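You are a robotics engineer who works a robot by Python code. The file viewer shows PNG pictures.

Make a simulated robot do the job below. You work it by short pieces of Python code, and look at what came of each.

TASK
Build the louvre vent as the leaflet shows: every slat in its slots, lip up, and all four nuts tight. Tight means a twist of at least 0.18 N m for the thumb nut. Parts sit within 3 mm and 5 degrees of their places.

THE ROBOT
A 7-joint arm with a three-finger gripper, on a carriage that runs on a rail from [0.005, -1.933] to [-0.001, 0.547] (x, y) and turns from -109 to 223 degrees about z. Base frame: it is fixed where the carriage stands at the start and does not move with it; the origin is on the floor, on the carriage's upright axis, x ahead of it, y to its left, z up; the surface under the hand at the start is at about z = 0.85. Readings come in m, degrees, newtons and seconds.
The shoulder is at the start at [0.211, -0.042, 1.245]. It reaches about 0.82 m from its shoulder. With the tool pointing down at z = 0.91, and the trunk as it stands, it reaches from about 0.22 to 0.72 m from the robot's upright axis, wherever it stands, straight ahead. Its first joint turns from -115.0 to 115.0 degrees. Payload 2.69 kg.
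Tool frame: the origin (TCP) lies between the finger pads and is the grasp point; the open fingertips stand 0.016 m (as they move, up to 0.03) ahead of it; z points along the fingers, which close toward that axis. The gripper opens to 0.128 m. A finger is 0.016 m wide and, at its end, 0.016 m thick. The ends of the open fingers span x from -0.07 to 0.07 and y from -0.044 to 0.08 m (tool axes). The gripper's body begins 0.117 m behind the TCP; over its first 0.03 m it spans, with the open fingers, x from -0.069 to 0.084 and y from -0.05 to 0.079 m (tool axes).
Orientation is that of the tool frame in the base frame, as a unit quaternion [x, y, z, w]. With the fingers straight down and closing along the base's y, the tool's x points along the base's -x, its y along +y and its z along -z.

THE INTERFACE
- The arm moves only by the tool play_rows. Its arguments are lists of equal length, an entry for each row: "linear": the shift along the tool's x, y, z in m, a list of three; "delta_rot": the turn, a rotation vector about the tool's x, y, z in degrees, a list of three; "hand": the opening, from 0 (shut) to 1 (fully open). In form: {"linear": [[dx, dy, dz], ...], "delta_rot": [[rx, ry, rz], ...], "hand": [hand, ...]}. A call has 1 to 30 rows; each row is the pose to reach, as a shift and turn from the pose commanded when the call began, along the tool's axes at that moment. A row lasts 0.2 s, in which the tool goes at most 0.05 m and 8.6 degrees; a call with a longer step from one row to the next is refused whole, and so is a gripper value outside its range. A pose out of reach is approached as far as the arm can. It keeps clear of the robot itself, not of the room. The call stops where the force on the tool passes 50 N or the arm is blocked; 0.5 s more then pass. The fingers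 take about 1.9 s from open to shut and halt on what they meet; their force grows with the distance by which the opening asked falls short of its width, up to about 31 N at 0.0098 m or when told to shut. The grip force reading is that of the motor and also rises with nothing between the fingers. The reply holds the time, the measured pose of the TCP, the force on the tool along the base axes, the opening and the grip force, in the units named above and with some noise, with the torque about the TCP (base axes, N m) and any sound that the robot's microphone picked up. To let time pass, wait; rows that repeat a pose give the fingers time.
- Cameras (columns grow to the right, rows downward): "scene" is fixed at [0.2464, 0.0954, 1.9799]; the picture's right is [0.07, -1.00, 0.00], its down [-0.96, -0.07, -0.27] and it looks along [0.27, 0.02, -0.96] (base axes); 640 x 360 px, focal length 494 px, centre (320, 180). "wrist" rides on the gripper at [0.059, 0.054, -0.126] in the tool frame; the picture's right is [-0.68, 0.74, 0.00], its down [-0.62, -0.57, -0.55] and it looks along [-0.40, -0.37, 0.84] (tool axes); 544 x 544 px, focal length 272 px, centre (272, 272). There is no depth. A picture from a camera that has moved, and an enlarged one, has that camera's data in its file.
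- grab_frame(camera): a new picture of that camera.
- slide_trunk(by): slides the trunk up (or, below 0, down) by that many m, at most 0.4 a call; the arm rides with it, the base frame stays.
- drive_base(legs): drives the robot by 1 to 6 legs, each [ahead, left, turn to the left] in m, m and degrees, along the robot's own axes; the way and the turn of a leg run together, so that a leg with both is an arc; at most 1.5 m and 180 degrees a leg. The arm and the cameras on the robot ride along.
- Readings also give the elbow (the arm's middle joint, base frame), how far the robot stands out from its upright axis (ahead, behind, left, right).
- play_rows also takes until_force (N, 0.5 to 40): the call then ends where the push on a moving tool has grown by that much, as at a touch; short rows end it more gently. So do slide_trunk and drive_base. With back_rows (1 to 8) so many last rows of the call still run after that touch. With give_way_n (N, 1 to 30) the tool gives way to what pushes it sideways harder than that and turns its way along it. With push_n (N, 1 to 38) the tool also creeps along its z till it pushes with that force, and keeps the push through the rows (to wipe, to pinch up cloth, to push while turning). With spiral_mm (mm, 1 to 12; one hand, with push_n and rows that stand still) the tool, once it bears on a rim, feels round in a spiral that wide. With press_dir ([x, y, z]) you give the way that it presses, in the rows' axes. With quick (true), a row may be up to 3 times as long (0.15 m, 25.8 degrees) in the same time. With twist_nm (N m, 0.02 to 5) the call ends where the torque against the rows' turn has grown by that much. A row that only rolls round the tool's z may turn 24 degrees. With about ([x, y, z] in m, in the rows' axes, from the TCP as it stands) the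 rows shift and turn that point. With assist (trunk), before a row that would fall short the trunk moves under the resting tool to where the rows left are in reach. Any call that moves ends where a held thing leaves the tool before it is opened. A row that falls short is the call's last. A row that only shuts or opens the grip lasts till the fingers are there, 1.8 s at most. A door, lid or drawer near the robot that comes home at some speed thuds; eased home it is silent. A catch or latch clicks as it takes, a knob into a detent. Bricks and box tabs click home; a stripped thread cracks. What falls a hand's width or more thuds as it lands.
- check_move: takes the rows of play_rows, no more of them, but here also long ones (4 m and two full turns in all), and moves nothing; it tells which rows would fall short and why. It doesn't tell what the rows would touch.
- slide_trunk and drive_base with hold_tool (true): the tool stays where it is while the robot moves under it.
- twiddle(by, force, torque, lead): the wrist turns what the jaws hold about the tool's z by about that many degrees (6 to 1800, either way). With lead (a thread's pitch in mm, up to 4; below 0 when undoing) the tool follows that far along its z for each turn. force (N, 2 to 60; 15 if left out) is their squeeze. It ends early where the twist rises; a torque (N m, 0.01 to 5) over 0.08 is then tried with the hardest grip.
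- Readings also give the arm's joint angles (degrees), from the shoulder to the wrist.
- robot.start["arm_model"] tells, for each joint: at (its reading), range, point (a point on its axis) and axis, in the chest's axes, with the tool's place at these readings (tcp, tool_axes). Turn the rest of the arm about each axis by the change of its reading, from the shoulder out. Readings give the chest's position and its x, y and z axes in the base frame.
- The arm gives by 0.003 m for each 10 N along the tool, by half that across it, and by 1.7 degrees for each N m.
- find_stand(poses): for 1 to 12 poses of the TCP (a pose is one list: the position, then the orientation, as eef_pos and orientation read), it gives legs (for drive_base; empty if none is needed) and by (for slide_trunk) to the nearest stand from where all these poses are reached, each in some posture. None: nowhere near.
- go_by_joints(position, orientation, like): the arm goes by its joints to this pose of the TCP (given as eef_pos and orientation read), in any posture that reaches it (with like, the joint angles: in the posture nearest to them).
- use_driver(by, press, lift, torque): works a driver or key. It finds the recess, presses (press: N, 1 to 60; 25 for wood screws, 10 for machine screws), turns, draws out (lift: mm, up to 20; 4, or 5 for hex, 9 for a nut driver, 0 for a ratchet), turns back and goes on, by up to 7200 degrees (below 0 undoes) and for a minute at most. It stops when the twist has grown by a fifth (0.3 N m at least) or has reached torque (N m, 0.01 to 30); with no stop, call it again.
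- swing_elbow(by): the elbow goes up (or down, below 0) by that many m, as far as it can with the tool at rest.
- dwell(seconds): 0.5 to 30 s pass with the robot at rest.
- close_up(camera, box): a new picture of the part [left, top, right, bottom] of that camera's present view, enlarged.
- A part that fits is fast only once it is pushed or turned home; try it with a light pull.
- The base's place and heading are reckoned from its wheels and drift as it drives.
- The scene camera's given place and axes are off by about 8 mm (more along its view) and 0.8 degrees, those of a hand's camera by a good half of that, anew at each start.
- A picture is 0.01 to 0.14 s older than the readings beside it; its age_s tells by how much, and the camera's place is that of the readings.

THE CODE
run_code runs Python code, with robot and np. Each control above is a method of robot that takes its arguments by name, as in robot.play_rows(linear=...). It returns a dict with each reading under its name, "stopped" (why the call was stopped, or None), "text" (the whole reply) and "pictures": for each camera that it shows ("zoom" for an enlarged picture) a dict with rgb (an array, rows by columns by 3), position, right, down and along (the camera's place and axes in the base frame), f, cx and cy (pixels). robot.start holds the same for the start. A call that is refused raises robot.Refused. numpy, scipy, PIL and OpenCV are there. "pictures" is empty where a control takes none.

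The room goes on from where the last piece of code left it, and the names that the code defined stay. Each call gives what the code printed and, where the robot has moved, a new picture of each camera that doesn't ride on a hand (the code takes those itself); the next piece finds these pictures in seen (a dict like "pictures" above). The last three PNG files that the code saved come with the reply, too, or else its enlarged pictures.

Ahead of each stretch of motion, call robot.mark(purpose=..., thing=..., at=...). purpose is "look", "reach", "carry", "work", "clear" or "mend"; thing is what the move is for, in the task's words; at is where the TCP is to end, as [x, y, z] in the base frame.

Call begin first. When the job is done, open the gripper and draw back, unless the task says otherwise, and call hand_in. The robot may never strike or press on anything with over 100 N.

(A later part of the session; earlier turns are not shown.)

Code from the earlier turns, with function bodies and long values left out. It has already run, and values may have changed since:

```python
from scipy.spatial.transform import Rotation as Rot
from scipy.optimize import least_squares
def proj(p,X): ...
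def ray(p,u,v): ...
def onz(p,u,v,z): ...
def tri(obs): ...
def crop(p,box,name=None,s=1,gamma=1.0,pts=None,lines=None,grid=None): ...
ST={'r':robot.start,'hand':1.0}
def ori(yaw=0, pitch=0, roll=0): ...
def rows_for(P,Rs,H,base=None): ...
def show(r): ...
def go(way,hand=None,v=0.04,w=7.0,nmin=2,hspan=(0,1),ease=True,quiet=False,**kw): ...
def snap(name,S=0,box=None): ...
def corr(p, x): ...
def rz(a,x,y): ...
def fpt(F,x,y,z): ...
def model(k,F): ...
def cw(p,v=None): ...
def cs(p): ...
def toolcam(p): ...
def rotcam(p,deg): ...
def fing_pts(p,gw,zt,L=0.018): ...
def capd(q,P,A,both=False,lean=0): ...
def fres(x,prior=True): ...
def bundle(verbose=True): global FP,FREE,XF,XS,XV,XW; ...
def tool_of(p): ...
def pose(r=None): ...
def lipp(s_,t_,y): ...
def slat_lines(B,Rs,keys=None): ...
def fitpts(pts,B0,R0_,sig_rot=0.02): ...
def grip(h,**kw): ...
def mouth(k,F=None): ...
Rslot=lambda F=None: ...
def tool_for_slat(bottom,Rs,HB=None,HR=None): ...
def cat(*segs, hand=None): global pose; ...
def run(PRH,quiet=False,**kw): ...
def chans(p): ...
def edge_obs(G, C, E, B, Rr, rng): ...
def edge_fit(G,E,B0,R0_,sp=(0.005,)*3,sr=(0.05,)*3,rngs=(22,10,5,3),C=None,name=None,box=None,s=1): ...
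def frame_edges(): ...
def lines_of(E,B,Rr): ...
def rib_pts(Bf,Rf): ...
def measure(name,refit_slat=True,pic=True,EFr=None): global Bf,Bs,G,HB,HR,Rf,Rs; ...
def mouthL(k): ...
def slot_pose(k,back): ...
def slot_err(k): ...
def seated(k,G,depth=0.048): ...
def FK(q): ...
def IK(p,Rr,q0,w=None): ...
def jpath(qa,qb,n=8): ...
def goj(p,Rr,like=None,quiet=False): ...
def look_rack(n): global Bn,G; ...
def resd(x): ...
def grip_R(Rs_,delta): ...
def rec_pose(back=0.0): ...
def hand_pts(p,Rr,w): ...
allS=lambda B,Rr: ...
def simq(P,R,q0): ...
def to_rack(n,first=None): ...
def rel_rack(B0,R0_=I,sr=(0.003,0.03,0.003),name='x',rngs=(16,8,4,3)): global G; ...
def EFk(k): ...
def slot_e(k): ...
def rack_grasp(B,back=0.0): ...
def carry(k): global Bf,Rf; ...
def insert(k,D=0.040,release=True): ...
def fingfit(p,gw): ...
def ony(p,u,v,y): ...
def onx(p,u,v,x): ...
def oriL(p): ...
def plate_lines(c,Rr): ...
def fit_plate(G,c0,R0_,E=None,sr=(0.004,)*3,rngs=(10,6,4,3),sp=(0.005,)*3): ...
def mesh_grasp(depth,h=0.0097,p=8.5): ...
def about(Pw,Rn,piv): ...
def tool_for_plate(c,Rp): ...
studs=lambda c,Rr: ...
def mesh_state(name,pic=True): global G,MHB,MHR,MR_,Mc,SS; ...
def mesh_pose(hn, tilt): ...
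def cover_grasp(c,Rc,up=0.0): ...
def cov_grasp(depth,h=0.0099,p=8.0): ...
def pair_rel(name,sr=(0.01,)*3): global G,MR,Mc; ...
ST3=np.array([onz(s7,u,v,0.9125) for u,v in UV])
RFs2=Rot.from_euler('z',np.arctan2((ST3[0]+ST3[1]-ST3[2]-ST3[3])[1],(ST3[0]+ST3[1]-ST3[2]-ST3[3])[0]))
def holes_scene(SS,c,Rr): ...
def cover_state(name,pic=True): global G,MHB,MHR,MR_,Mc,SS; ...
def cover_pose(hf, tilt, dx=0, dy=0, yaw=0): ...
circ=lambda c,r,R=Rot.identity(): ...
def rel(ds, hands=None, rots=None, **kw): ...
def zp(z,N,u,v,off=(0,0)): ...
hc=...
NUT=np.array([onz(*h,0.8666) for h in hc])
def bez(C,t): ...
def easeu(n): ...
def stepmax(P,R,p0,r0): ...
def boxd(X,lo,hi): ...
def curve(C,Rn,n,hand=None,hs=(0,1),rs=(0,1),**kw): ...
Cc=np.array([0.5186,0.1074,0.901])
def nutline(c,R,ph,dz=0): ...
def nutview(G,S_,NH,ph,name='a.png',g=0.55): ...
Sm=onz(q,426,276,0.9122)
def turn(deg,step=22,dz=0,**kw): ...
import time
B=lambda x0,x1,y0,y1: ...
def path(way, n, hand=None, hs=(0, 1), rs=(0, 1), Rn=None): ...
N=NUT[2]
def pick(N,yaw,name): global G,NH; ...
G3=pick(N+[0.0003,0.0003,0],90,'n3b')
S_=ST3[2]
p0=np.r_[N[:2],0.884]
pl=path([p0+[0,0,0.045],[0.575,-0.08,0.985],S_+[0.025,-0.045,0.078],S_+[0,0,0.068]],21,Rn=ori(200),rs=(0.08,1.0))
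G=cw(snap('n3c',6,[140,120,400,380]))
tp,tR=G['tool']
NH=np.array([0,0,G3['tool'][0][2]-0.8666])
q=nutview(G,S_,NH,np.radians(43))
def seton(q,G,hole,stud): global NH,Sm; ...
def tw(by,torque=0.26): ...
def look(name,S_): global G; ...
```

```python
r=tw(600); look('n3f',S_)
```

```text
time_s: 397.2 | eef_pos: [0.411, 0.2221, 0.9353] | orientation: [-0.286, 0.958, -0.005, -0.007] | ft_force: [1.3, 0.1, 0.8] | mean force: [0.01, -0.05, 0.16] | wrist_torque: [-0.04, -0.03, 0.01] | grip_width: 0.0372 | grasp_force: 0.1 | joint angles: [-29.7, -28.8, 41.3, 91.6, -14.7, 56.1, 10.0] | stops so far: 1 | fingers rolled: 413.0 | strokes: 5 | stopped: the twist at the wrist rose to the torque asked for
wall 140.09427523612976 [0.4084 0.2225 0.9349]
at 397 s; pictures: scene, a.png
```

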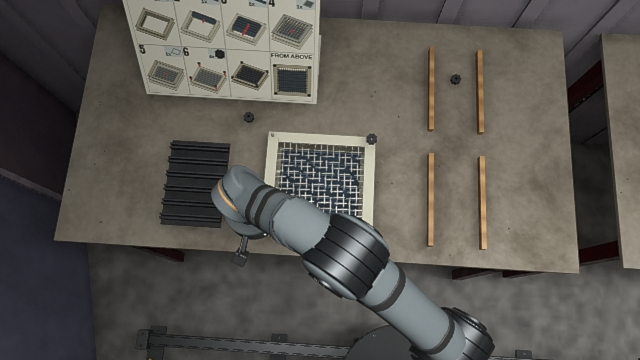

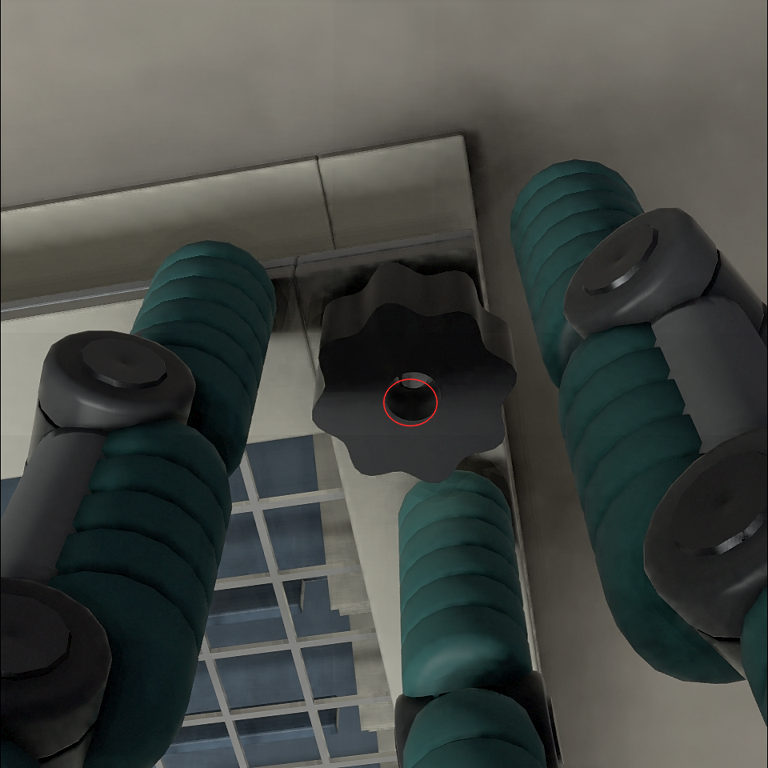

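```python
CH=np.array(ST['r']['chest position']); qa=np.array(ST['r']['joint angles']); N=NUT[0]
p0,r0=pose(); print('yaw now',np.degrees((r0*ori(0).inv()).as_rotvec()))
def n1pose(th,yaw,h=0.0135):
    Rr=ori(yaw,th); return np.r_[N[:2],0.8495+h]-Rr.apply([0,0,0.0245]),Rr
for yaw in (30,150):
  for th in (14,15,16,17,18,20):
    p,Rr=n1pose(th,yaw); q,e=IK(p,Rr,[0,0,80,20,0,70,-yaw]); 
    t=robot.check_move(**rows_for([p+[-0.06,0,0.07],p],[Rr,Rr],[0.28]*2))['text']
    print(yaw,th,p,q.round(0),round(e,2),t[:230].replace('\n',' '))
```

```text
yaw now [-0.5179  0.7967 33.3504]
30 14 [ 0.8108 -0.2133  0.8868] [  2.  -1.  81.  19. -22.  78. -53.] 0.0 every row is in reach
30 15 [ 0.8103 -0.2133  0.8867] [  3.  -2.  75.  32. -18.  68. -49.] 0.0 every row is in reach
30 16 [ 0.8099 -0.2133  0.8866] [  4.  -3.  73.  38. -17.  62. -47.] 0.0 every row is in reach
30 17 [ 0.8095 -0.2133  0.8864] [  4.  -4.  71.  44. -15.  57. -45.] 0.0 every row is in reach
30 18 [ 0.8091 -0.2133  0.8863] [  4.  -4.  69.  48. -14.  53. -44.] 0.0 every row is in reach
30 20 [ 0.8083 -0.2133  0.886 ] [  5.  -5.  66.  55. -12.  45. -42.] 0.0 every row is in reach
150 14 [ 0.8108 -0.2133  0.8868] [   4.   -4.   81.   19.  -22.   78. -172.] 0.17 every row is in reach
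150 15 [ 0.8103 -0.2133  0.8867] [   3.   -2.   75.   32.  -18.   68. -169.] 0.0 every row is in reach
150 16 [ 0.8099 -0.2133  0.8866] [   4.   -3.   73.   39.  -17.   62. -167.] 0.0 every row is in reach
150 17 [ 0.8095 -0.2133  0.8864] [   4.   -4.   71.   44.  -15.   57. -165.] 0.0 every row is in reach
150 18 [ 0.8091 -0.2133  0.8863] [   4.   -4.   69.   48.  -14.   53. -164.] 0.0 every row is in reach
150 20 [ 0.8083 -0.2133  0.886 ] [   5.   -5.   66.   55.  -12.   45. -162.] 0.0 every row is in reach
at 397 s; pictures: scene
```

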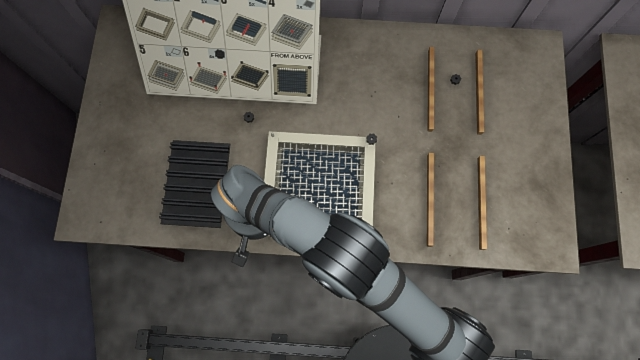

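```python
pg,Rg=n1pose(15,30,0.0127); ax=Rg.as_matrix()[:,2]
s0=np.array([0.4095,0.2215,0.935])
pl=path([s0+[0,0,0.034],[0.50,0.11,0.99],[0.68,-0.11,0.985],pg-ax*0.065,pg-ax*0.03],24,hand=0.275,Rn=Rg,rs=(0.35,0.85))
Q=simq(pl[0],pl[1],qa); print(Q[::4].round(0),Q[-1].round(0)); print(np.round(pl[0],3)[::2])
print(robot.check_move(**rows_for(pl[0],pl[1],pl[2],pl[3]))['text'])
robot.mark(purpose='reach',thing='thumb nut',at=[float(v) for v in pg])
r=run(pl)
G=cw(snap('n1a',6,[140,120,400,380])); crop(G,[200,200,1400,1400],'a.png',0.8,0.7,lines=[circ(N,0.013),circ(N,0.0033)]); print(G['tool'][0],pg-ax*0.03)
```

```text
steps (np.float64(0.04077932798538859), np.float64(1.4607362066762895))
[[-30. -29.  40.  92. -15.  57.  10.]
 [-28. -27.  35.  91. -17.  64.   4.]
 [-18. -21.  32.  94. -18.  64. -12.]
 [ -8. -14.  34.  92. -18.  58. -25.]
 [  0.  -8.  44.  75. -18.  58. -38.]
 [  4.  -4.  63.  45. -18.  67. -48.]] [  4.  -4.  69.  40. -18.  66. -48.]
[[ 0.408  0.222  0.941]
 [ 0.409  0.222  0.968]
 [ 0.43   0.197  0.981]
 [ 0.475  0.141  0.989]
 [ 0.519  0.087  0.99 ]
 [ 0.566  0.026  0.989]
 [ 0.617 -0.038  0.988]
 [ 0.666 -0.096  0.986]
 [ 0.716 -0.146  0.98 ]
 [ 0.766 -0.194  0.966]
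 [ 0.795 -0.213  0.947]
 [ 0.802 -0.213  0.92 ]]
every row is in reach
t 402.4 pos [ 0.8037 -0.2158  0.9138] z [ 0.2582  0.0005 -0.9661] F [0.2, 0.4, 0.0] T [-0.02, 0.0, 0.0] w 0.0363 gf 0.1 q [4.3, -4.2, 68.9, 39.5, -17.9, 66.3, -48.1]  
    joints allow a turn about the tool's z of: [230.0, -120.0] | stops so far: 1
[ 0.8031 -0.2156  0.9141] [ 0.8026 -0.2133  0.9148]
at 402 s; pictures: scene, a.png
```

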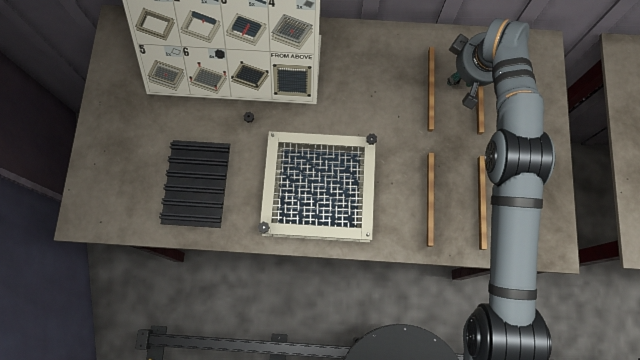

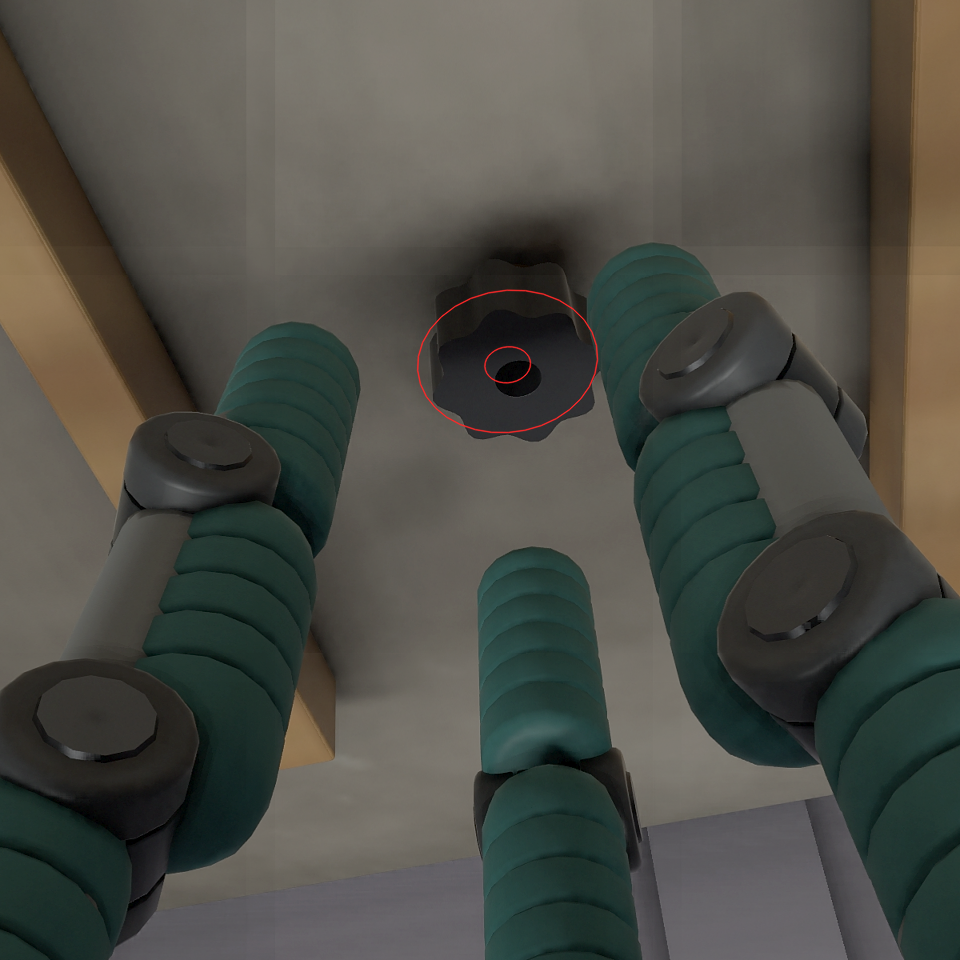

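```python
Nm=onz(G,200+518/0.8,200+378/0.8,0.8666); print(Nm,N, tri([hc[0],(G,200+518/0.8,200+378/0.8)]))
tp,tR=G['tool']
tgt=pg+np.r_[(Nm-N)[:2],0]*[0.7,1,0]; d=tgt-tp; print(d)
fr=[0.12,0.35,0.6,0.78,0.89,0.95,1.0]
lat=d-ax*(d@ax)
r=rel([ax*(d@ax)*f+lat*min(1,f*2) for f in fr],until_force=3)
G=cw(snap('n1b',6,[190,170,350,330])); crop(G,[0,0,960,960],'a.png',1,0.6,lines=[circ(Nm,0.013),circ(Nm,0.0033)]); print(G['tool'][0],tgt)
```

```text
[ 0.8194 -0.2123  0.8666] [ 0.8167 -0.2133  0.8666] (array([ 0.8131, -0.2115,  0.874 ]), [np.float64(0.0002702308388007096), np.float64(0.00027023083880072364)])
[ 0.0092  0.0033 -0.0282]
t 404.3 pos [ 0.8119 -0.2104  0.8858] z [ 0.2577  0.0024 -0.9662] F [-0.3, 0.0, -0.2] T [-0.03, -0.03, 0.03] w 0.0363 gf 0.1 q [2.8, -2.6, 76.9, 28.8, -19.0, 69.8, -49.3]  
    joints allow a turn about the tool's z of: [230.0, -120.0] | stops so far: 1
[ 0.8086 -0.2127  0.8852] [ 0.8123 -0.2123  0.8859]
at 404 s; pictures: scene, a.png
```

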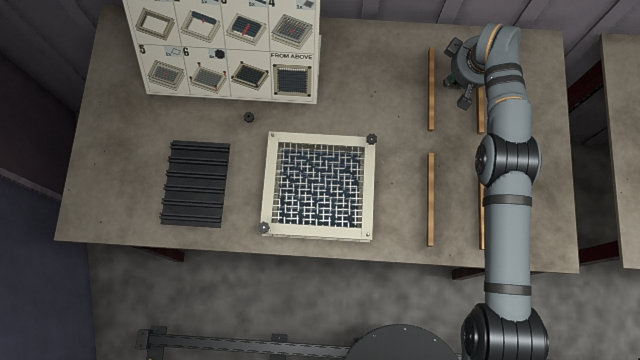

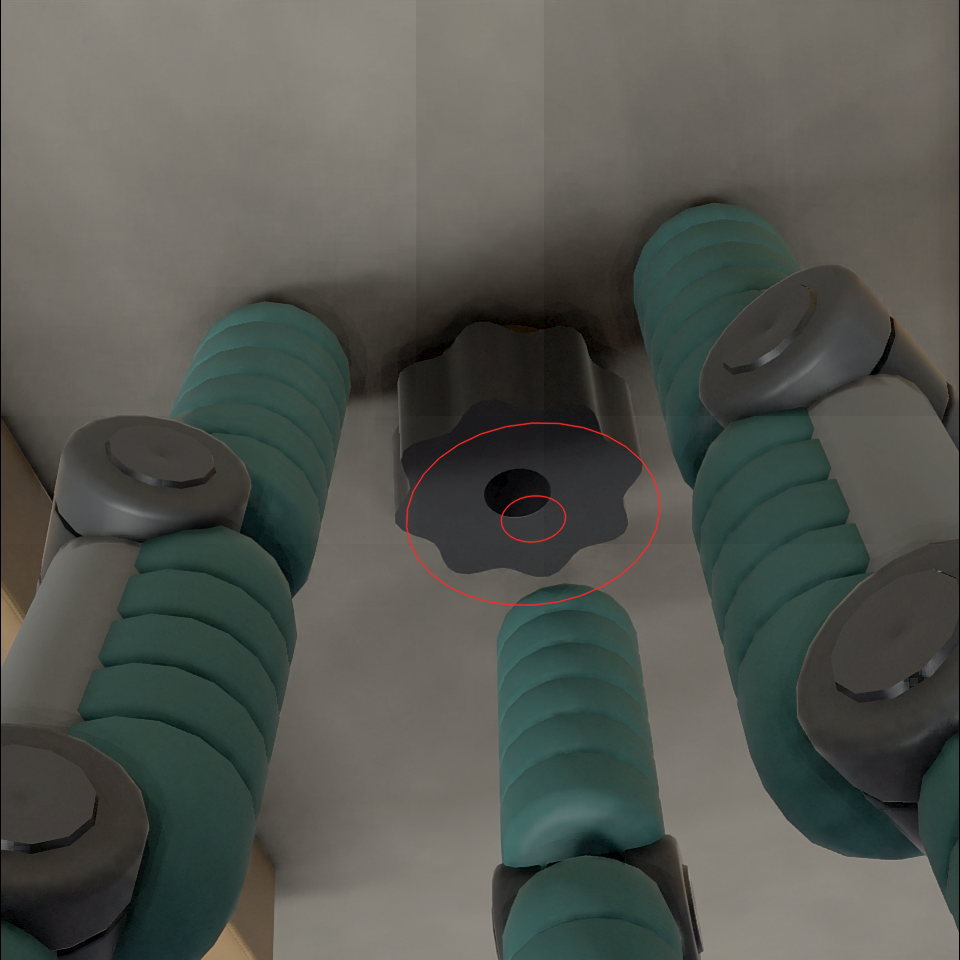

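```python
def fit_nut(G,tips,hole,bot=None,R0n=None,c0=None,sr=1e-4,rad=0.0129):
    tp,tR=G['tool']; tips=np.array(tips,float)
    R0n=R0n or Rot.identity(); c0=np.array(c0)
    # phase of each tip from its place on the top plane
    nrm=R0n.as_matrix()[:,2]; C=np.array(G['position'])
    def onp(u,v): d=ray(G,u,v); return C+d*((c0-C)@nrm)/(d@nrm)
    h=onp(*hole); L=R0n.inv().apply(np.array([onp(*t)-h for t in tips])); a=np.arctan2(L[:,1],L[:,0]); ph=np.angle(np.exp(8j*a).sum())/8; k=np.round((a-ph)/(np.pi/4))
    def res(x):
        Rn=Rot.from_rotvec(x[3:6])*R0n; c=h+x[:3]; A=ph+k*np.pi/4; T=np.c_[rad*np.cos(A),rad*np.sin(A),0*A]
        e=[(proj(G,c+Rn.apply(T))-tips).ravel()/3,(proj(G,c)[0]-hole)/1.0,x[3:5]/sr]
        if bot:
            for i,uv in bot: e.append((proj(G,c+Rn.apply(T[i]-[0,0,0.012]))[0]-uv)/3)
        return np.concatenate(e)
    s=least_squares(res,np.zeros(6),x_scale=0.001); x=s.x; Rn=Rot.from_rotvec(x[3:6])*R0n*Rot.from_euler('z',ph); c=h+x[:3]
    print('nut',c,'axis',Rn.as_matrix()[:,2],'rms',np.sqrt((s.fun**2).mean()).round(2),'in tool',tR.inv().apply(c-tp),tR.inv().apply(Rn.as_matrix()[:,2])); return c,Rn
c,Rn=fit_nut(G,[(490,401),(580,406),(642,465),(625,530),(543,576),(459,572),(397,522),(404,455)],(517,492),c0=N)
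tp,tR=G['tool']; X=hand_pts(tp,tR,0.0363)[[0,6,12]]; print('tip spheres rel. nut top (mm)',(X[:,:3]-c)*1000)
crop(G,[300,250,750,650],'a.png',2,0.6,lines=[nutline(c,Rn,0),nutline(c,Rn,0,-0.012),circ(c,0.0033)]);
```

```text
nut [ 0.8177 -0.2134  0.8641] axis [0. 0. 1.] rms 0.84 in tool [-0.0026 -0.0024  0.0228] [-0.2232 -0.1251 -0.9667]
tip spheres rel. nut top (mm) [[-15.5373  23.5149  -5.3082]
 [-15.7768 -21.7774  -5.4564]
 [ 22.2614   0.6354   4.6545]]
at 404 s; pictures: a.png
```

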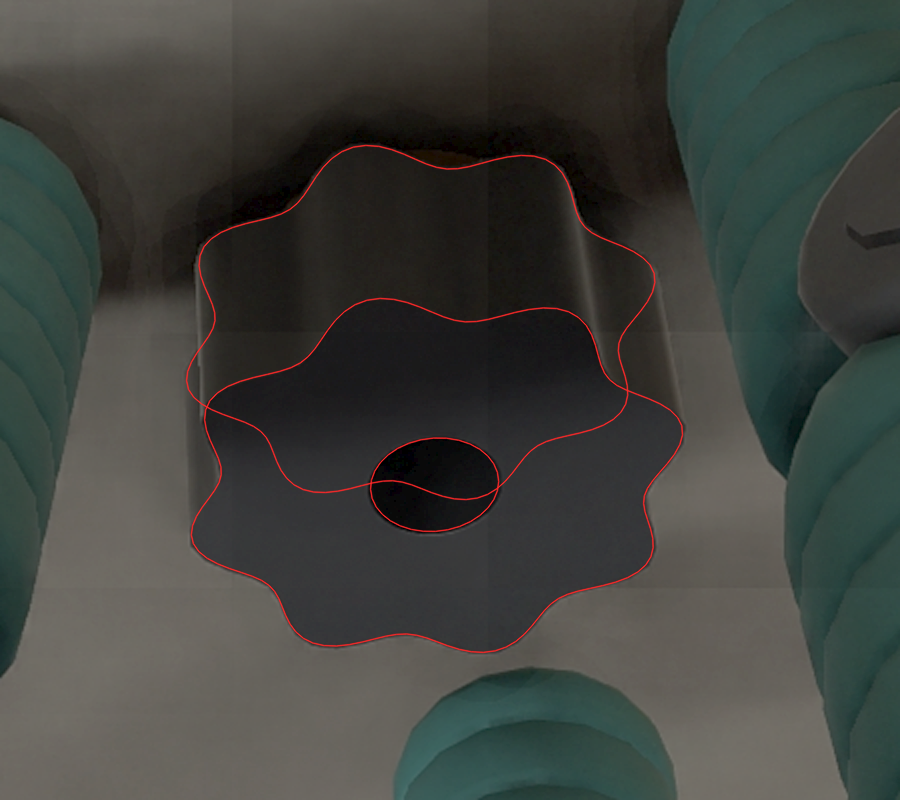

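```python
r=rel([[0.001,-0.0004,-0.0008],[0.002,-0.0008,-0.0016],[0.002,-0.0008,-0.0023],[0.002,-0.0008,-0.003],[0.002,-0.0008,-0.0036]],until_force=2.5)
r=grip(0.0)
G=cw(snap('n1c',6,[190,170,350,330])); crop(G,[0,0,960,960],'a.png',1,0.6); print(G['tool'][0])
```

```text
t 405.6 pos [ 0.8143 -0.212   0.8844] z [ 0.2582  0.0005 -0.9661] F [0.4, 0.2, 1.5] T [-0.01, 0.0, 0.03] w 0.0359 gf 0.0 q [1.9, -1.4, 80.1, 22.1, -20.4, 73.9, -51.1]  
    joints allow a turn about the tool's z of: [220.0, -120.0] | stops so far: 1
t 406.4 pos [ 0.8137 -0.2128  0.8832] z [ 0.2588 -0.0009 -0.9659] F [0.5, -0.2, 0.8] T [0.0, 0.05, -0.02] w 0.0254 gf 31.1 q [2.0, -1.5, 80.0, 22.6, -20.3, 73.5, -50.9]  
    mean force: [0.09, -0.62, 0.88] | joints allow a turn about the tool's z of: [220.0, -120.0] | stops so far: 1
[ 0.8128 -0.2142  0.8837]
at 406 s; pictures: scene, a.png
```

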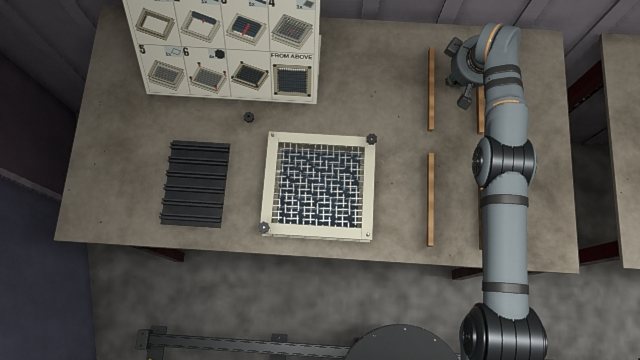

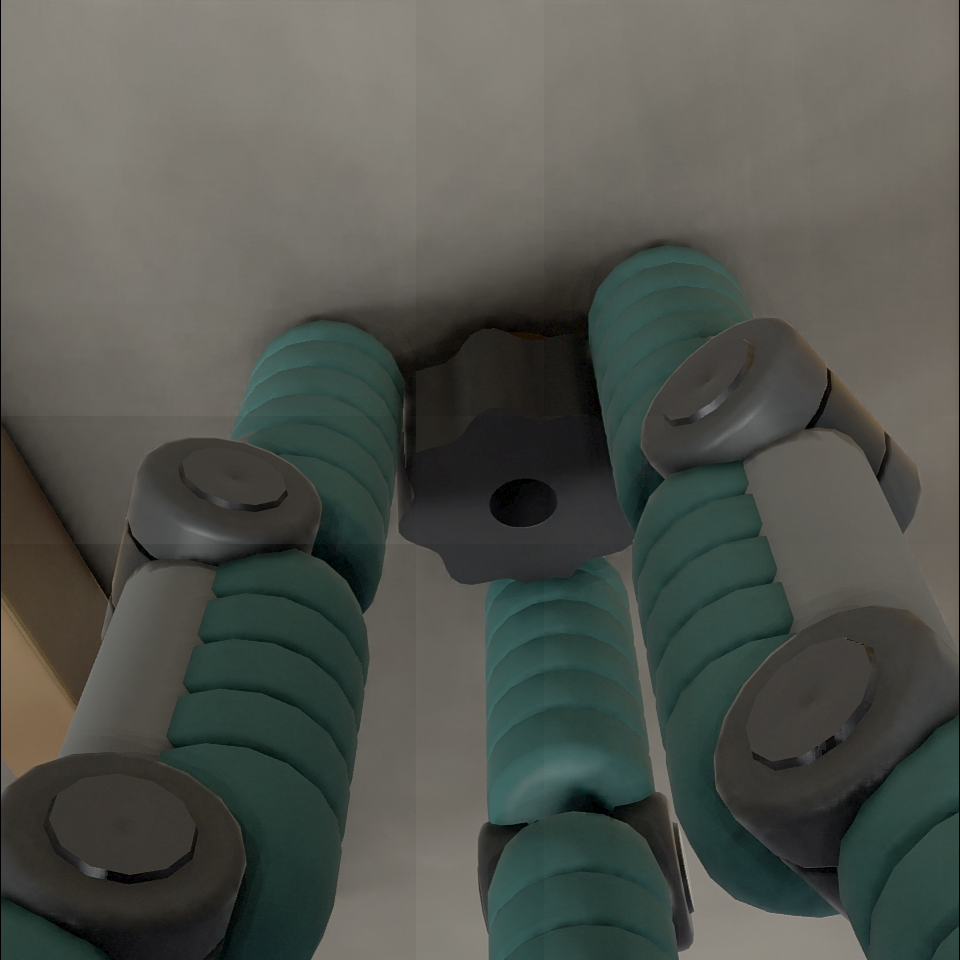

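```python
S_=ST3[0]
robot.mark(purpose='carry',thing='thumb nut',at=[float(S_[0])-0.006,float(S_[1]),0.9405])
r=rel([[-0.0005,0,0.002],[-0.002,0,0.006],[-0.004,0,0.011],[-0.005,0,0.014]])
G=cw(snap('n1d',6,[190,170,350,330])); crop(G,[300,250,750,650],'a.png',2,0.5); print(G['tool'][0])
```

```text
t 407.4 pos [ 0.8083 -0.213   0.8961] z [ 0.2582  0.0005 -0.9661] F [1.1, 0.5, 0.5] T [-0.01, -0.02, 0.0] w 0.0254 gf 31.0 q [3.4, -3.3, 73.7, 33.5, -18.4, 67.8, -48.6]  
    joints allow a turn about the tool's z of: [230.0, -120.0] | stops so far: 1
[ 0.8084 -0.2137  0.8957]
at 407 s; pictures: scene, a.png
```

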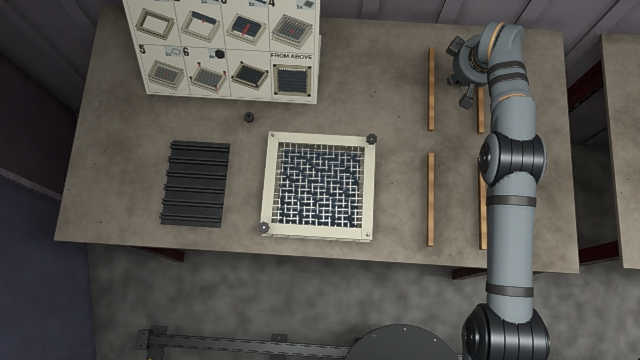

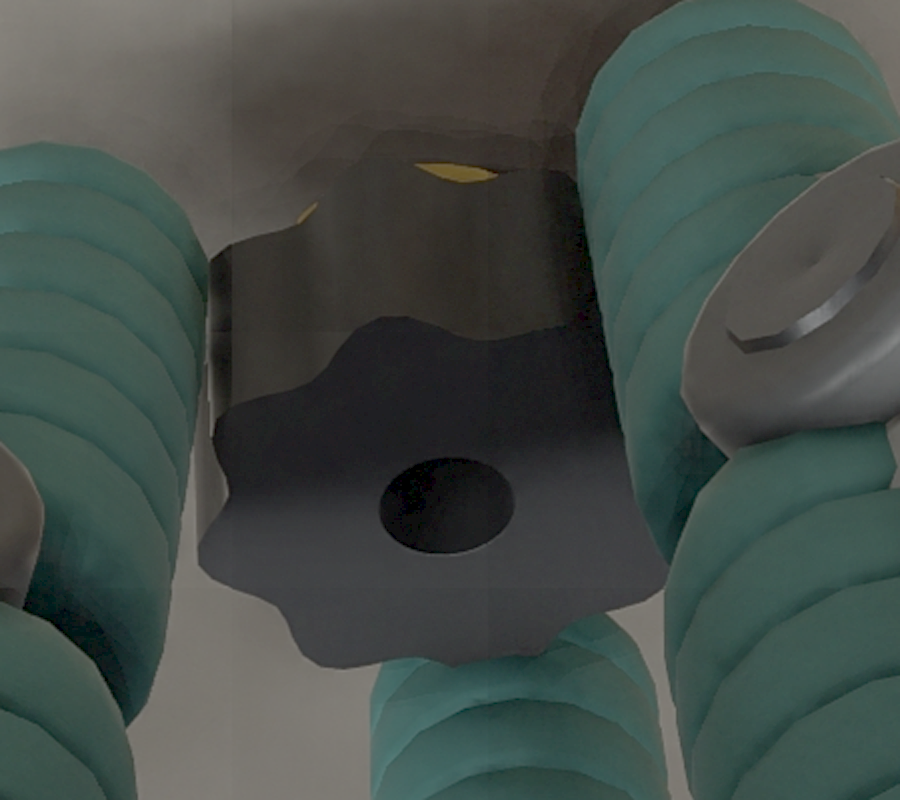

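```python
tp,tR=G['tool']
nb=tR.apply([-0.001,-0.001,0.021])+[0,0,-0.017]; print('nut bottom from TCP',nb)
hov=S_-nb+[0,0,0.030]; print(hov)
pl=path([[0.785,-0.213,0.935],[0.71,-0.213,0.972],[hov[0],-0.213,hov[2]]],11,Rn=Rg)
r=run(pl)
if not r['stopped']:
    r=robot.drive_base(legs=[[0,float(hov[1]+0.213),0]]); ST['r']=r; show(r); print(r['robot x, y, heading'],r['chest position'])
G=cw(snap('n1e',6,[140,120,400,380])); tp,tR=G['tool']; print(tp)
crop(G,[0,0,1560,1560],'a.png',0.8,0.7,lines=[circ(S_,0.0022),[S_,S_-[0,0,0.0115]]]+plate_lines(Cc,RFs2)[:2]);
```

```text
nut bottom from TCP [ 0.0068 -0.0003 -0.0369]
[0.6209 0.222  0.9794]
steps (np.float64(0.027922839623988827), np.float64(0.04028983817768221))
t 410.1 pos [ 0.6222 -0.2125  0.9813] z [ 0.2592 -0.0023 -0.9658] F [-1.4, -0.4, 0.5] T [0.0, 0.02, 0.01] w 0.0254 gf 30.8 q [9.6, -12.6, 24.9, 113.0, -10.1, 31.7, -33.6]  
    joints allow a turn about the tool's z of: [230.0, -150.0] | stops so far: 1
t 413.1 pos [0.6197 0.2259 0.9806] z [ 0.2575 -0.0025 -0.9663] F [0.7, 0.4, 0.0] T [0.01, 0.03, 0.04] w 0.0254 gf 30.6 q [9.6, -12.7, 24.9, 113.0, -10.1, 31.6, -33.6]  
    stops so far: 1
[-0.0061, 0.2371, -0.1] [-0.0002, 0.2377, 1.1551]
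[0.6199 0.226  0.9812]
at 413 s; pictures: scene, a.png
```

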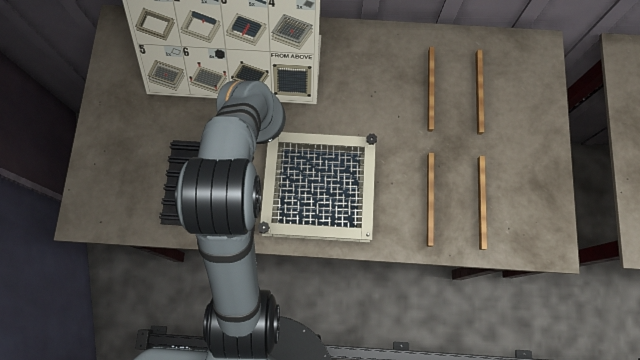

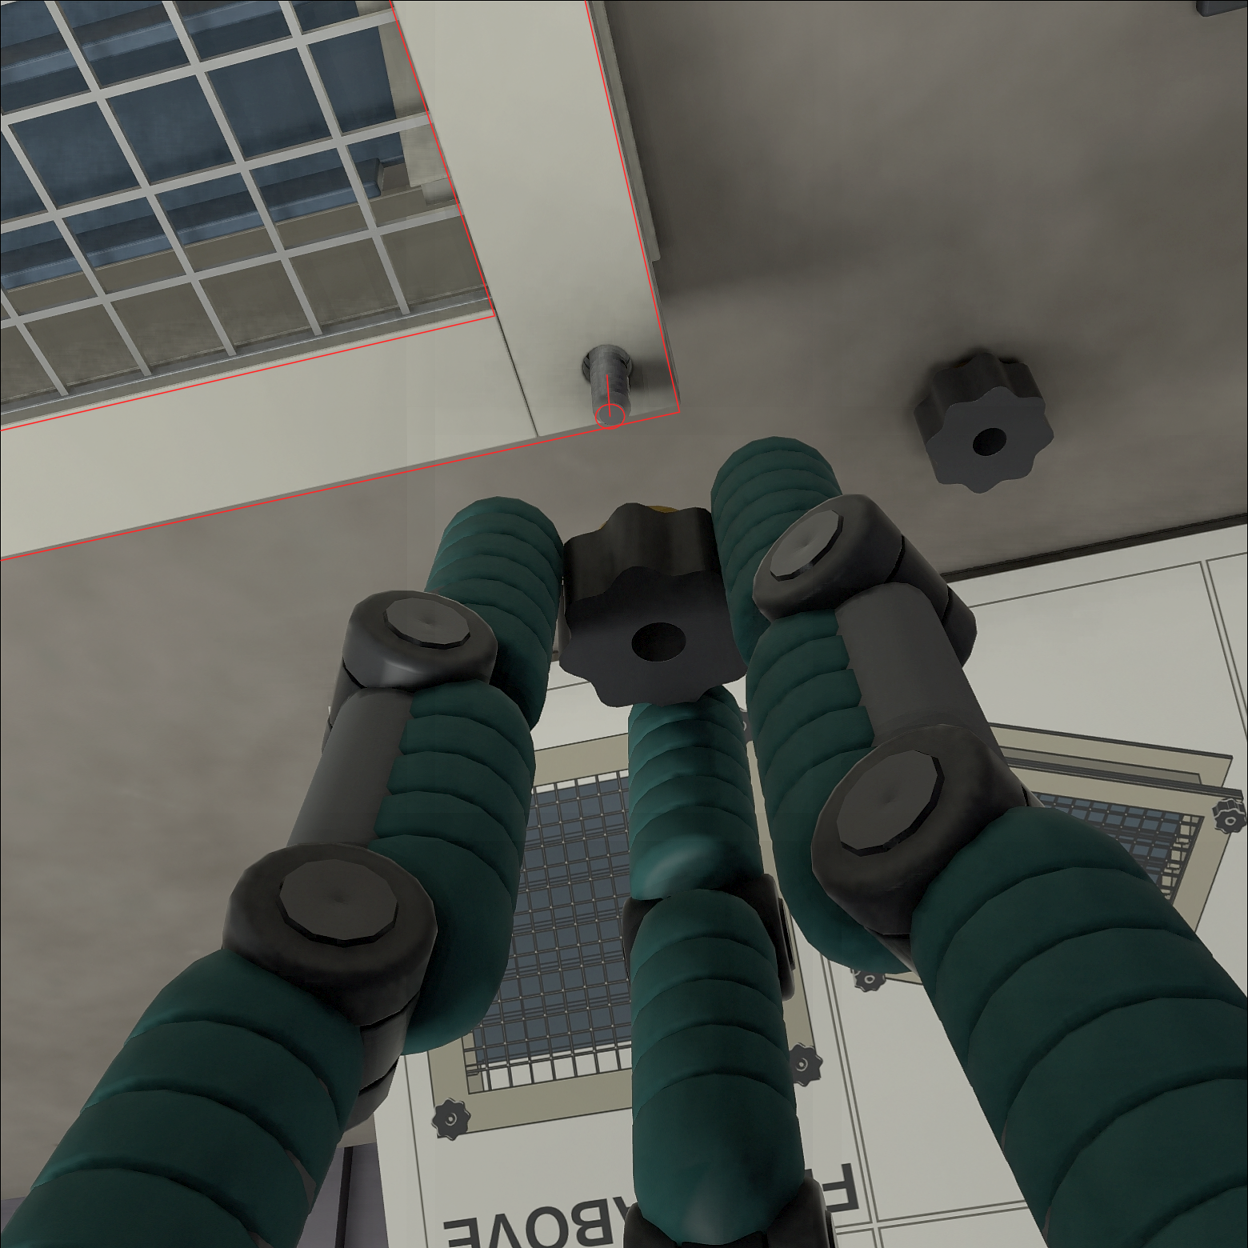

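```python
c0=onz(G,658/0.8,642/0.8,tp[2]-0.0169); print(c0,tR.inv().apply(c0-tp))
q=crop(G,[660,410,980,910],'a.png',2.5,0.5,lines=[circ(c0,0.0033),circ(S_,0.0022)])
```

```text
[0.6265 0.2259 0.9643] [-0.0018 -0.001   0.018 ]
at 413 s; pictures: a.png
```

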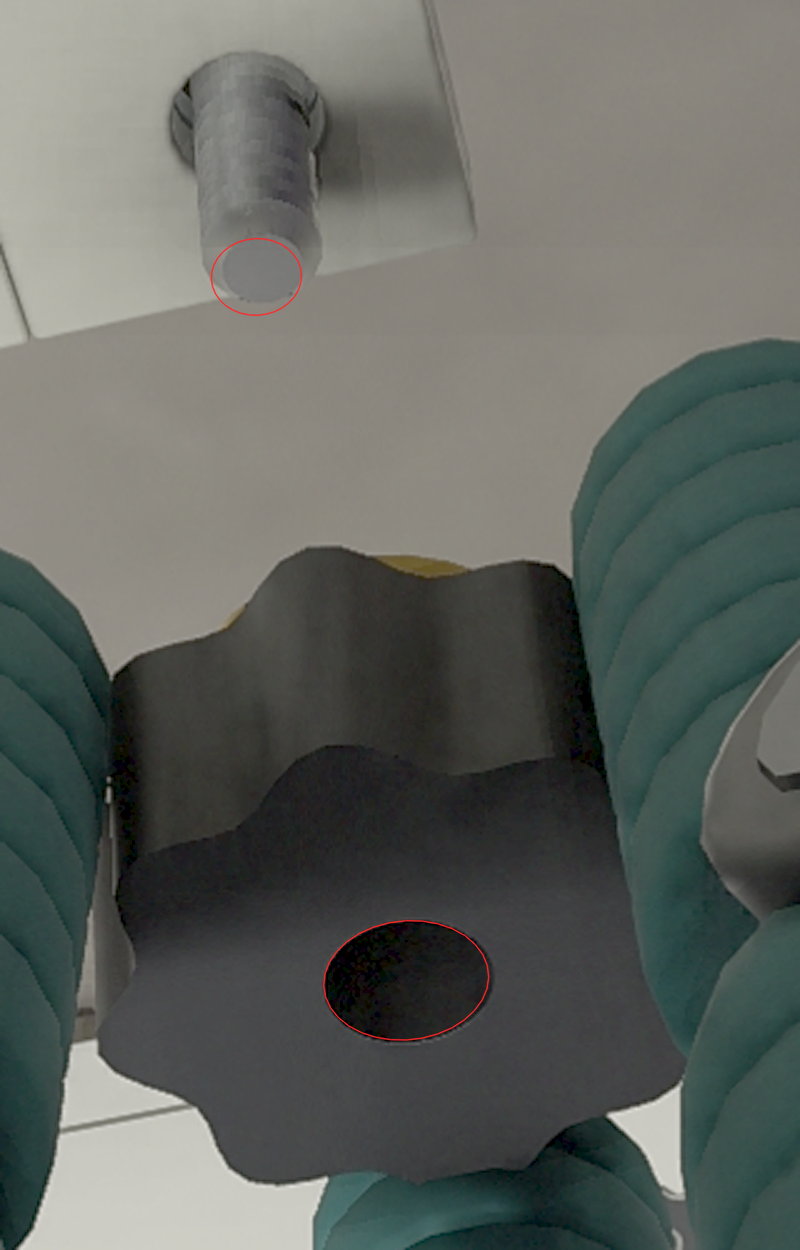

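```python
c1,Rn=fit_nut(q,[(335,744),(124,880),(101,1050),(255,1181)],(408,981),bot=[(0,(322,547)),(1,(118,672))],c0=c0,sr=0.1)
c0=onz(q,408,981,tp[2]-0.0168)
Sm=onz(q,262,270,0.9122); d=Sm-(c0-[0.0002,0,0.017]); print(c0,Sm,d)
fr=[0.15,0.42,0.68,0.86]
ds=[[d[0]*min(1,f*1.6),d[1]*min(1,f*1.6),d[2]*f] for f in fr]+[[d[0],d[1],d[2]+z] for z in (0.002,0.0005,-0.001,-0.0022,-0.0034,-0.0044,-0.0052,-0.006)]
r=rel(ds,until_force=2.5); print(pose()[0],tp+d)
G=cw(snap('n1f',6,[190,170,350,330])); crop(G,[0,0,960,960],'a.png',1,0.6,lines=[circ(Sm,0.0022),circ(Sm+[0,0,0.0115],0.0033)]); print(G['tool'][0])
```

```text
nut [0.627  0.226  0.9638] axis [0.003  0.0015 1.    ] rms 1.38 in tool [-0.0021 -0.0012  0.0186] [-0.2228 -0.132  -0.9659]
[0.6264 0.226  0.9644] [0.6275 0.222  0.9122] [ 0.0013 -0.0039 -0.0352]
t 415.9 pos [0.622  0.2226 0.9441] z [ 0.2598 -0.0039 -0.9656] F [0.0, 0.0, -0.4] T [0.0, -0.01, 0.01] w 0.0254 gf 30.9 q [9.9, -12.4, 30.1, 115.0, -8.2, 23.2, -31.5] STOP: stopped in row 9: the force on the tool changed by as much as was asked; the commanded pose now lies on the row's line, as far along as the tool got
    joints allow a turn about the tool's z of: [230.0, -150.0] | stops so far: 1 | stopped in row 9: the force on the tool changed by as much as was asked; the commanded pose now lies on the row's line, as far along as the tool got
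[0.6217 0.223  0.9444] [0.6212 0.222  0.946 ]
[0.6217 0.223  0.9444]
at 416 s; pictures: scene, a.png
```

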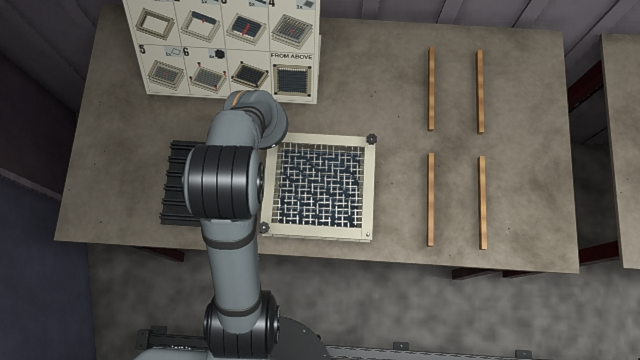

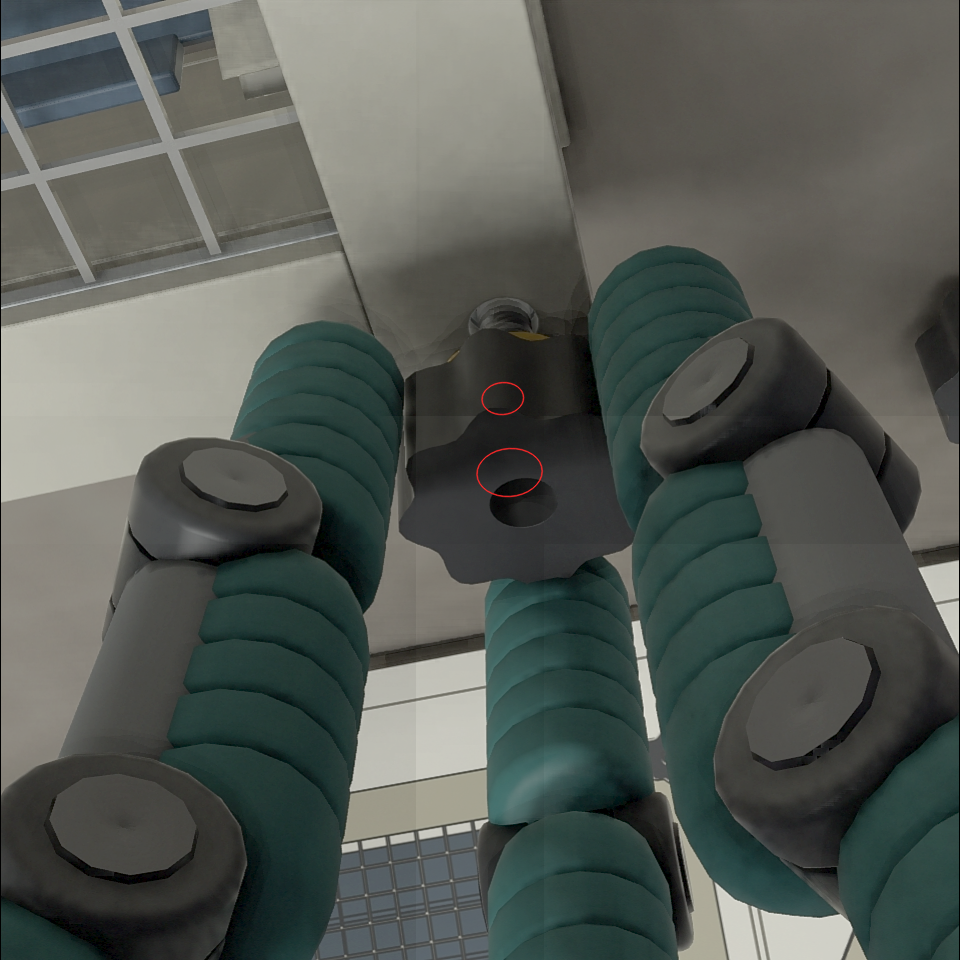

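```python
r=rel([[0,-0.0003,-z] for z in (0.0008,0.0016,0.0024,0.0031,0.0037,0.0042)],until_force=3.5); print(pose()[0])
G=cw(snap('n1g',6,[190,170,350,330])); crop(G,[0,0,960,960],'a.png',1,0.6,lines=[circ(Sm,0.0022),circ(Sm+[0,0,0.0115],0.0033)]); print(G['tool'][0])
```

```text
t 417.3 pos [0.6231 0.2214 0.9414] z [ 0.2598 -0.0039 -0.9656] F [0.8, 0.6, 0.2] T [0.0, 0.01, -0.02] w 0.0254 gf 30.6 q [9.9, -12.4, 30.6, 115.3, -8.1, 22.3, -31.2]  
    joints allow a turn about the tool's z of: [230.0, -150.0] | stops so far: 1
[0.6219 0.2221 0.9402]
[0.6219 0.2221 0.9402]
at 417 s; pictures: scene, a.png
```

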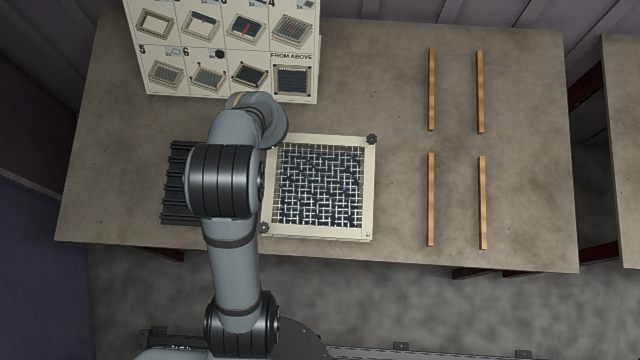

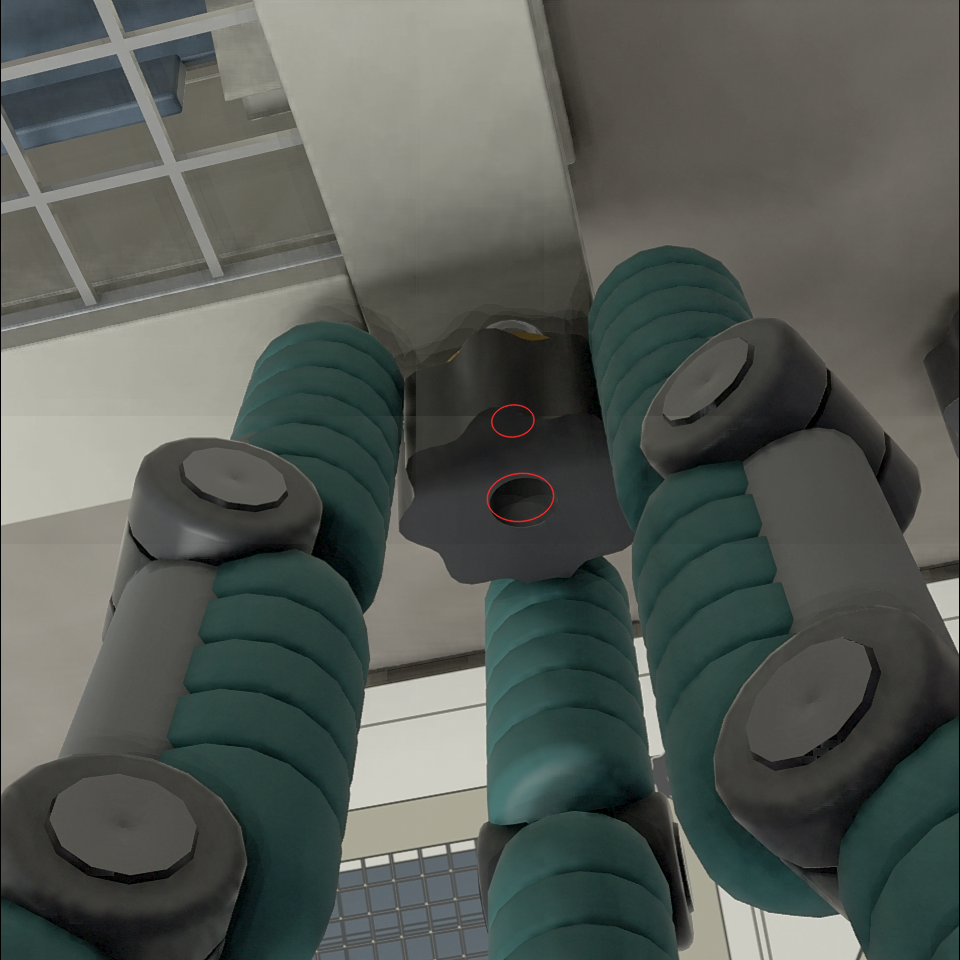

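```python
r=rel([[0,0,-0.0005],[0,0,-0.001],[0,0,-0.0015],[0,0,-0.002]],until_force=3)
p0,r0=pose(); print(p0)
robot.mark(purpose='work',thing='thumb nut',at=[float(S_[0]),float(S_[1]),0.935])
r=grip(0.29)
G=cw(snap('n1h',6,[190,170,350,330])); crop(G,[300,250,750,650],'a.png',2,0.6,lines=[circ(Sm+[0,0,0.0115],0.0033)]); print(G['tool'][0])
```

```text
t 418.4 pos [0.6216 0.2215 0.9403] z [ 0.2555 -0.0033 -0.9668] F [-0.2, 0.0, -1.3] T [0.02, 0.04, 0.01] w 0.0254 gf 30.9 q [10.0, -12.4, 30.8, 115.3, -7.9, 22.2, -31.3] STOP: stopped in row 3: the force on the tool changed by as much as was asked; the commanded pose now lies on the row's line, as far along as the tool got
    joints allow a turn about the tool's z of: [230.0, -150.0] | stops so far: 1 | stopped in row 3: the force on the tool changed by as much as was asked; the commanded pose now lies on the row's line, as far along as the tool got
[0.6217 0.2217 0.939 ]
t 419.2 pos [0.6218 0.2212 0.9404] z [ 0.2555 -0.0033 -0.9668] F [0.7, 0.8, 1.0] T [-0.02, -0.01, -0.03] w 0.0376 gf 0.1 q [10.0, -12.5, 30.8, 115.2, -7.9, 22.2, -31.4]  
    mean force: [-0.08, -0.07, -0.21] | joints allow a turn about the tool's z of: [230.0, -150.0] | stops so far: 1
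[0.6219 0.2214 0.9392]
at 419 s; pictures: scene, a.png
```

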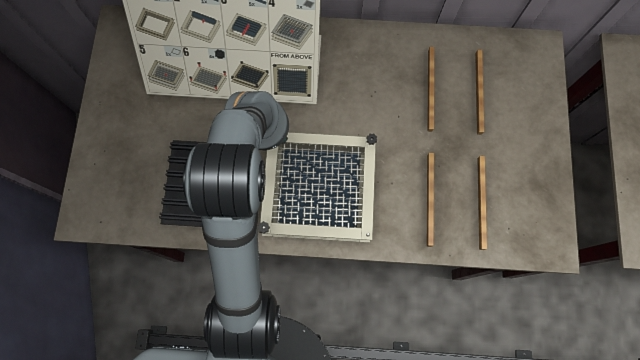

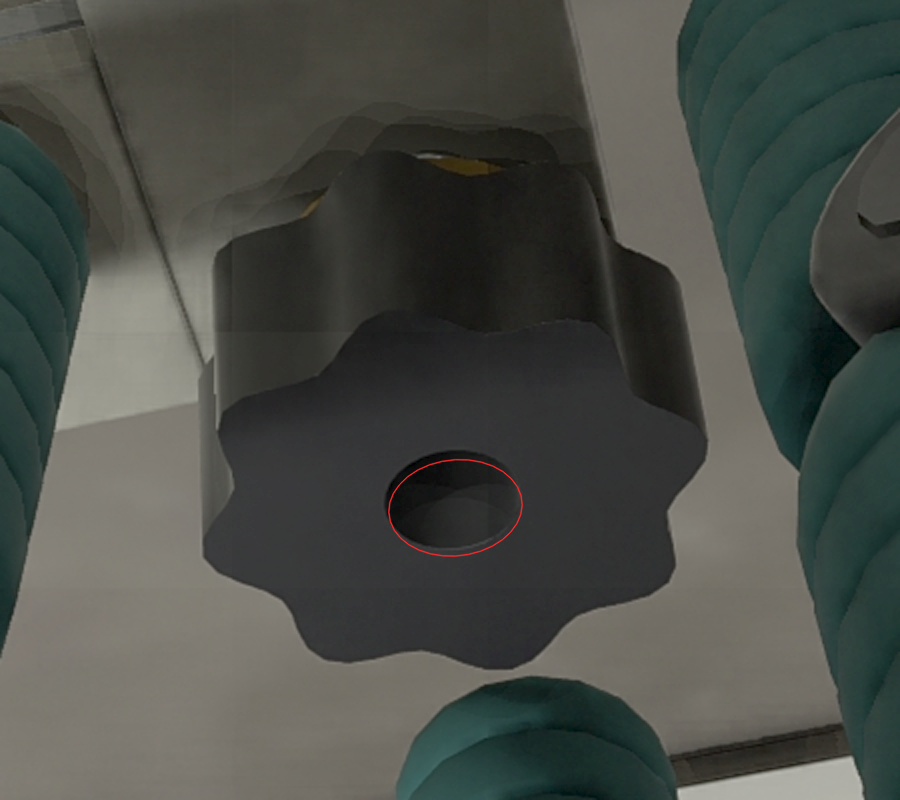

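```python
tp,tR=G['tool']
cn=onz(G,300+451/2,250+499/2,0.9228); print(cn)
n=18; u=easeu(n); piv=np.array([0,0,0.0245]); c_a=tp+tR.apply(piv); c_b=np.r_[(cn[:2]+Sm[:2])/2,0.9397-0.0245]; print(c_a,c_b)
P=[];R=[]
for t in u:
    s=min(1,t/0.55); Rr=ori(30+122*t,15*(1-s)); R.append(Rr); P.append(c_a+(c_b-c_a)*s-Rr.apply(piv))
P=np.array(P); print(stepmax(P,R,tp,tR))
CH=np.array(ST['r']['chest position']); print(simq(P,R,ST['r']['joint angles'])[[5,10,-1]].round(0))
print(min((hand_pts(p,Rr,0.0376)[[0,6,12],2]-0.008-0.901).min() for p,Rr in zip(P,R)))
r=run((P,R,[0.29]*n,(tp,tR)))
G=cw(snap('n1i',6,[190,170,350,330])); tp,tR=G['tool']; print(tp)
crop(G,[300,250,750,650],'a.png',2,0.6,lines=[circ(tp+tR.apply([0,0,0.0172]),0.0033)]);
```

```text
[0.6276 0.2218 0.9228]
[0.6281 0.2214 0.9155] [0.6276 0.2219 0.9152]
(np.float64(0.0006697063701631442), np.float64(7.862060286544069))
[[  11.  -13.   36.  102.  -11.   41.  -76.]
 [  11.  -14.   41.   90.  -15.   57. -119.]
 [  12.  -14.   41.   90.  -15.   57. -165.]]
0.003105048120273679
t 423.0 pos [0.6284 0.2224 0.9395] z [-0.0005 -0.0019 -1.    ] F [-0.1, -0.8, -0.3] T [-0.01, 0.0, 0.01] w 0.0376 gf 0.0 q [20.9, -26.7, 43.1, 86.5, -16.0, 59.0, -161.8]  
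    joints allow a turn about the tool's z of: [350.0, -10.0] | stops so far: 1
[0.627  0.2209 0.9394]
at 423 s; pictures: scene, a.png
```

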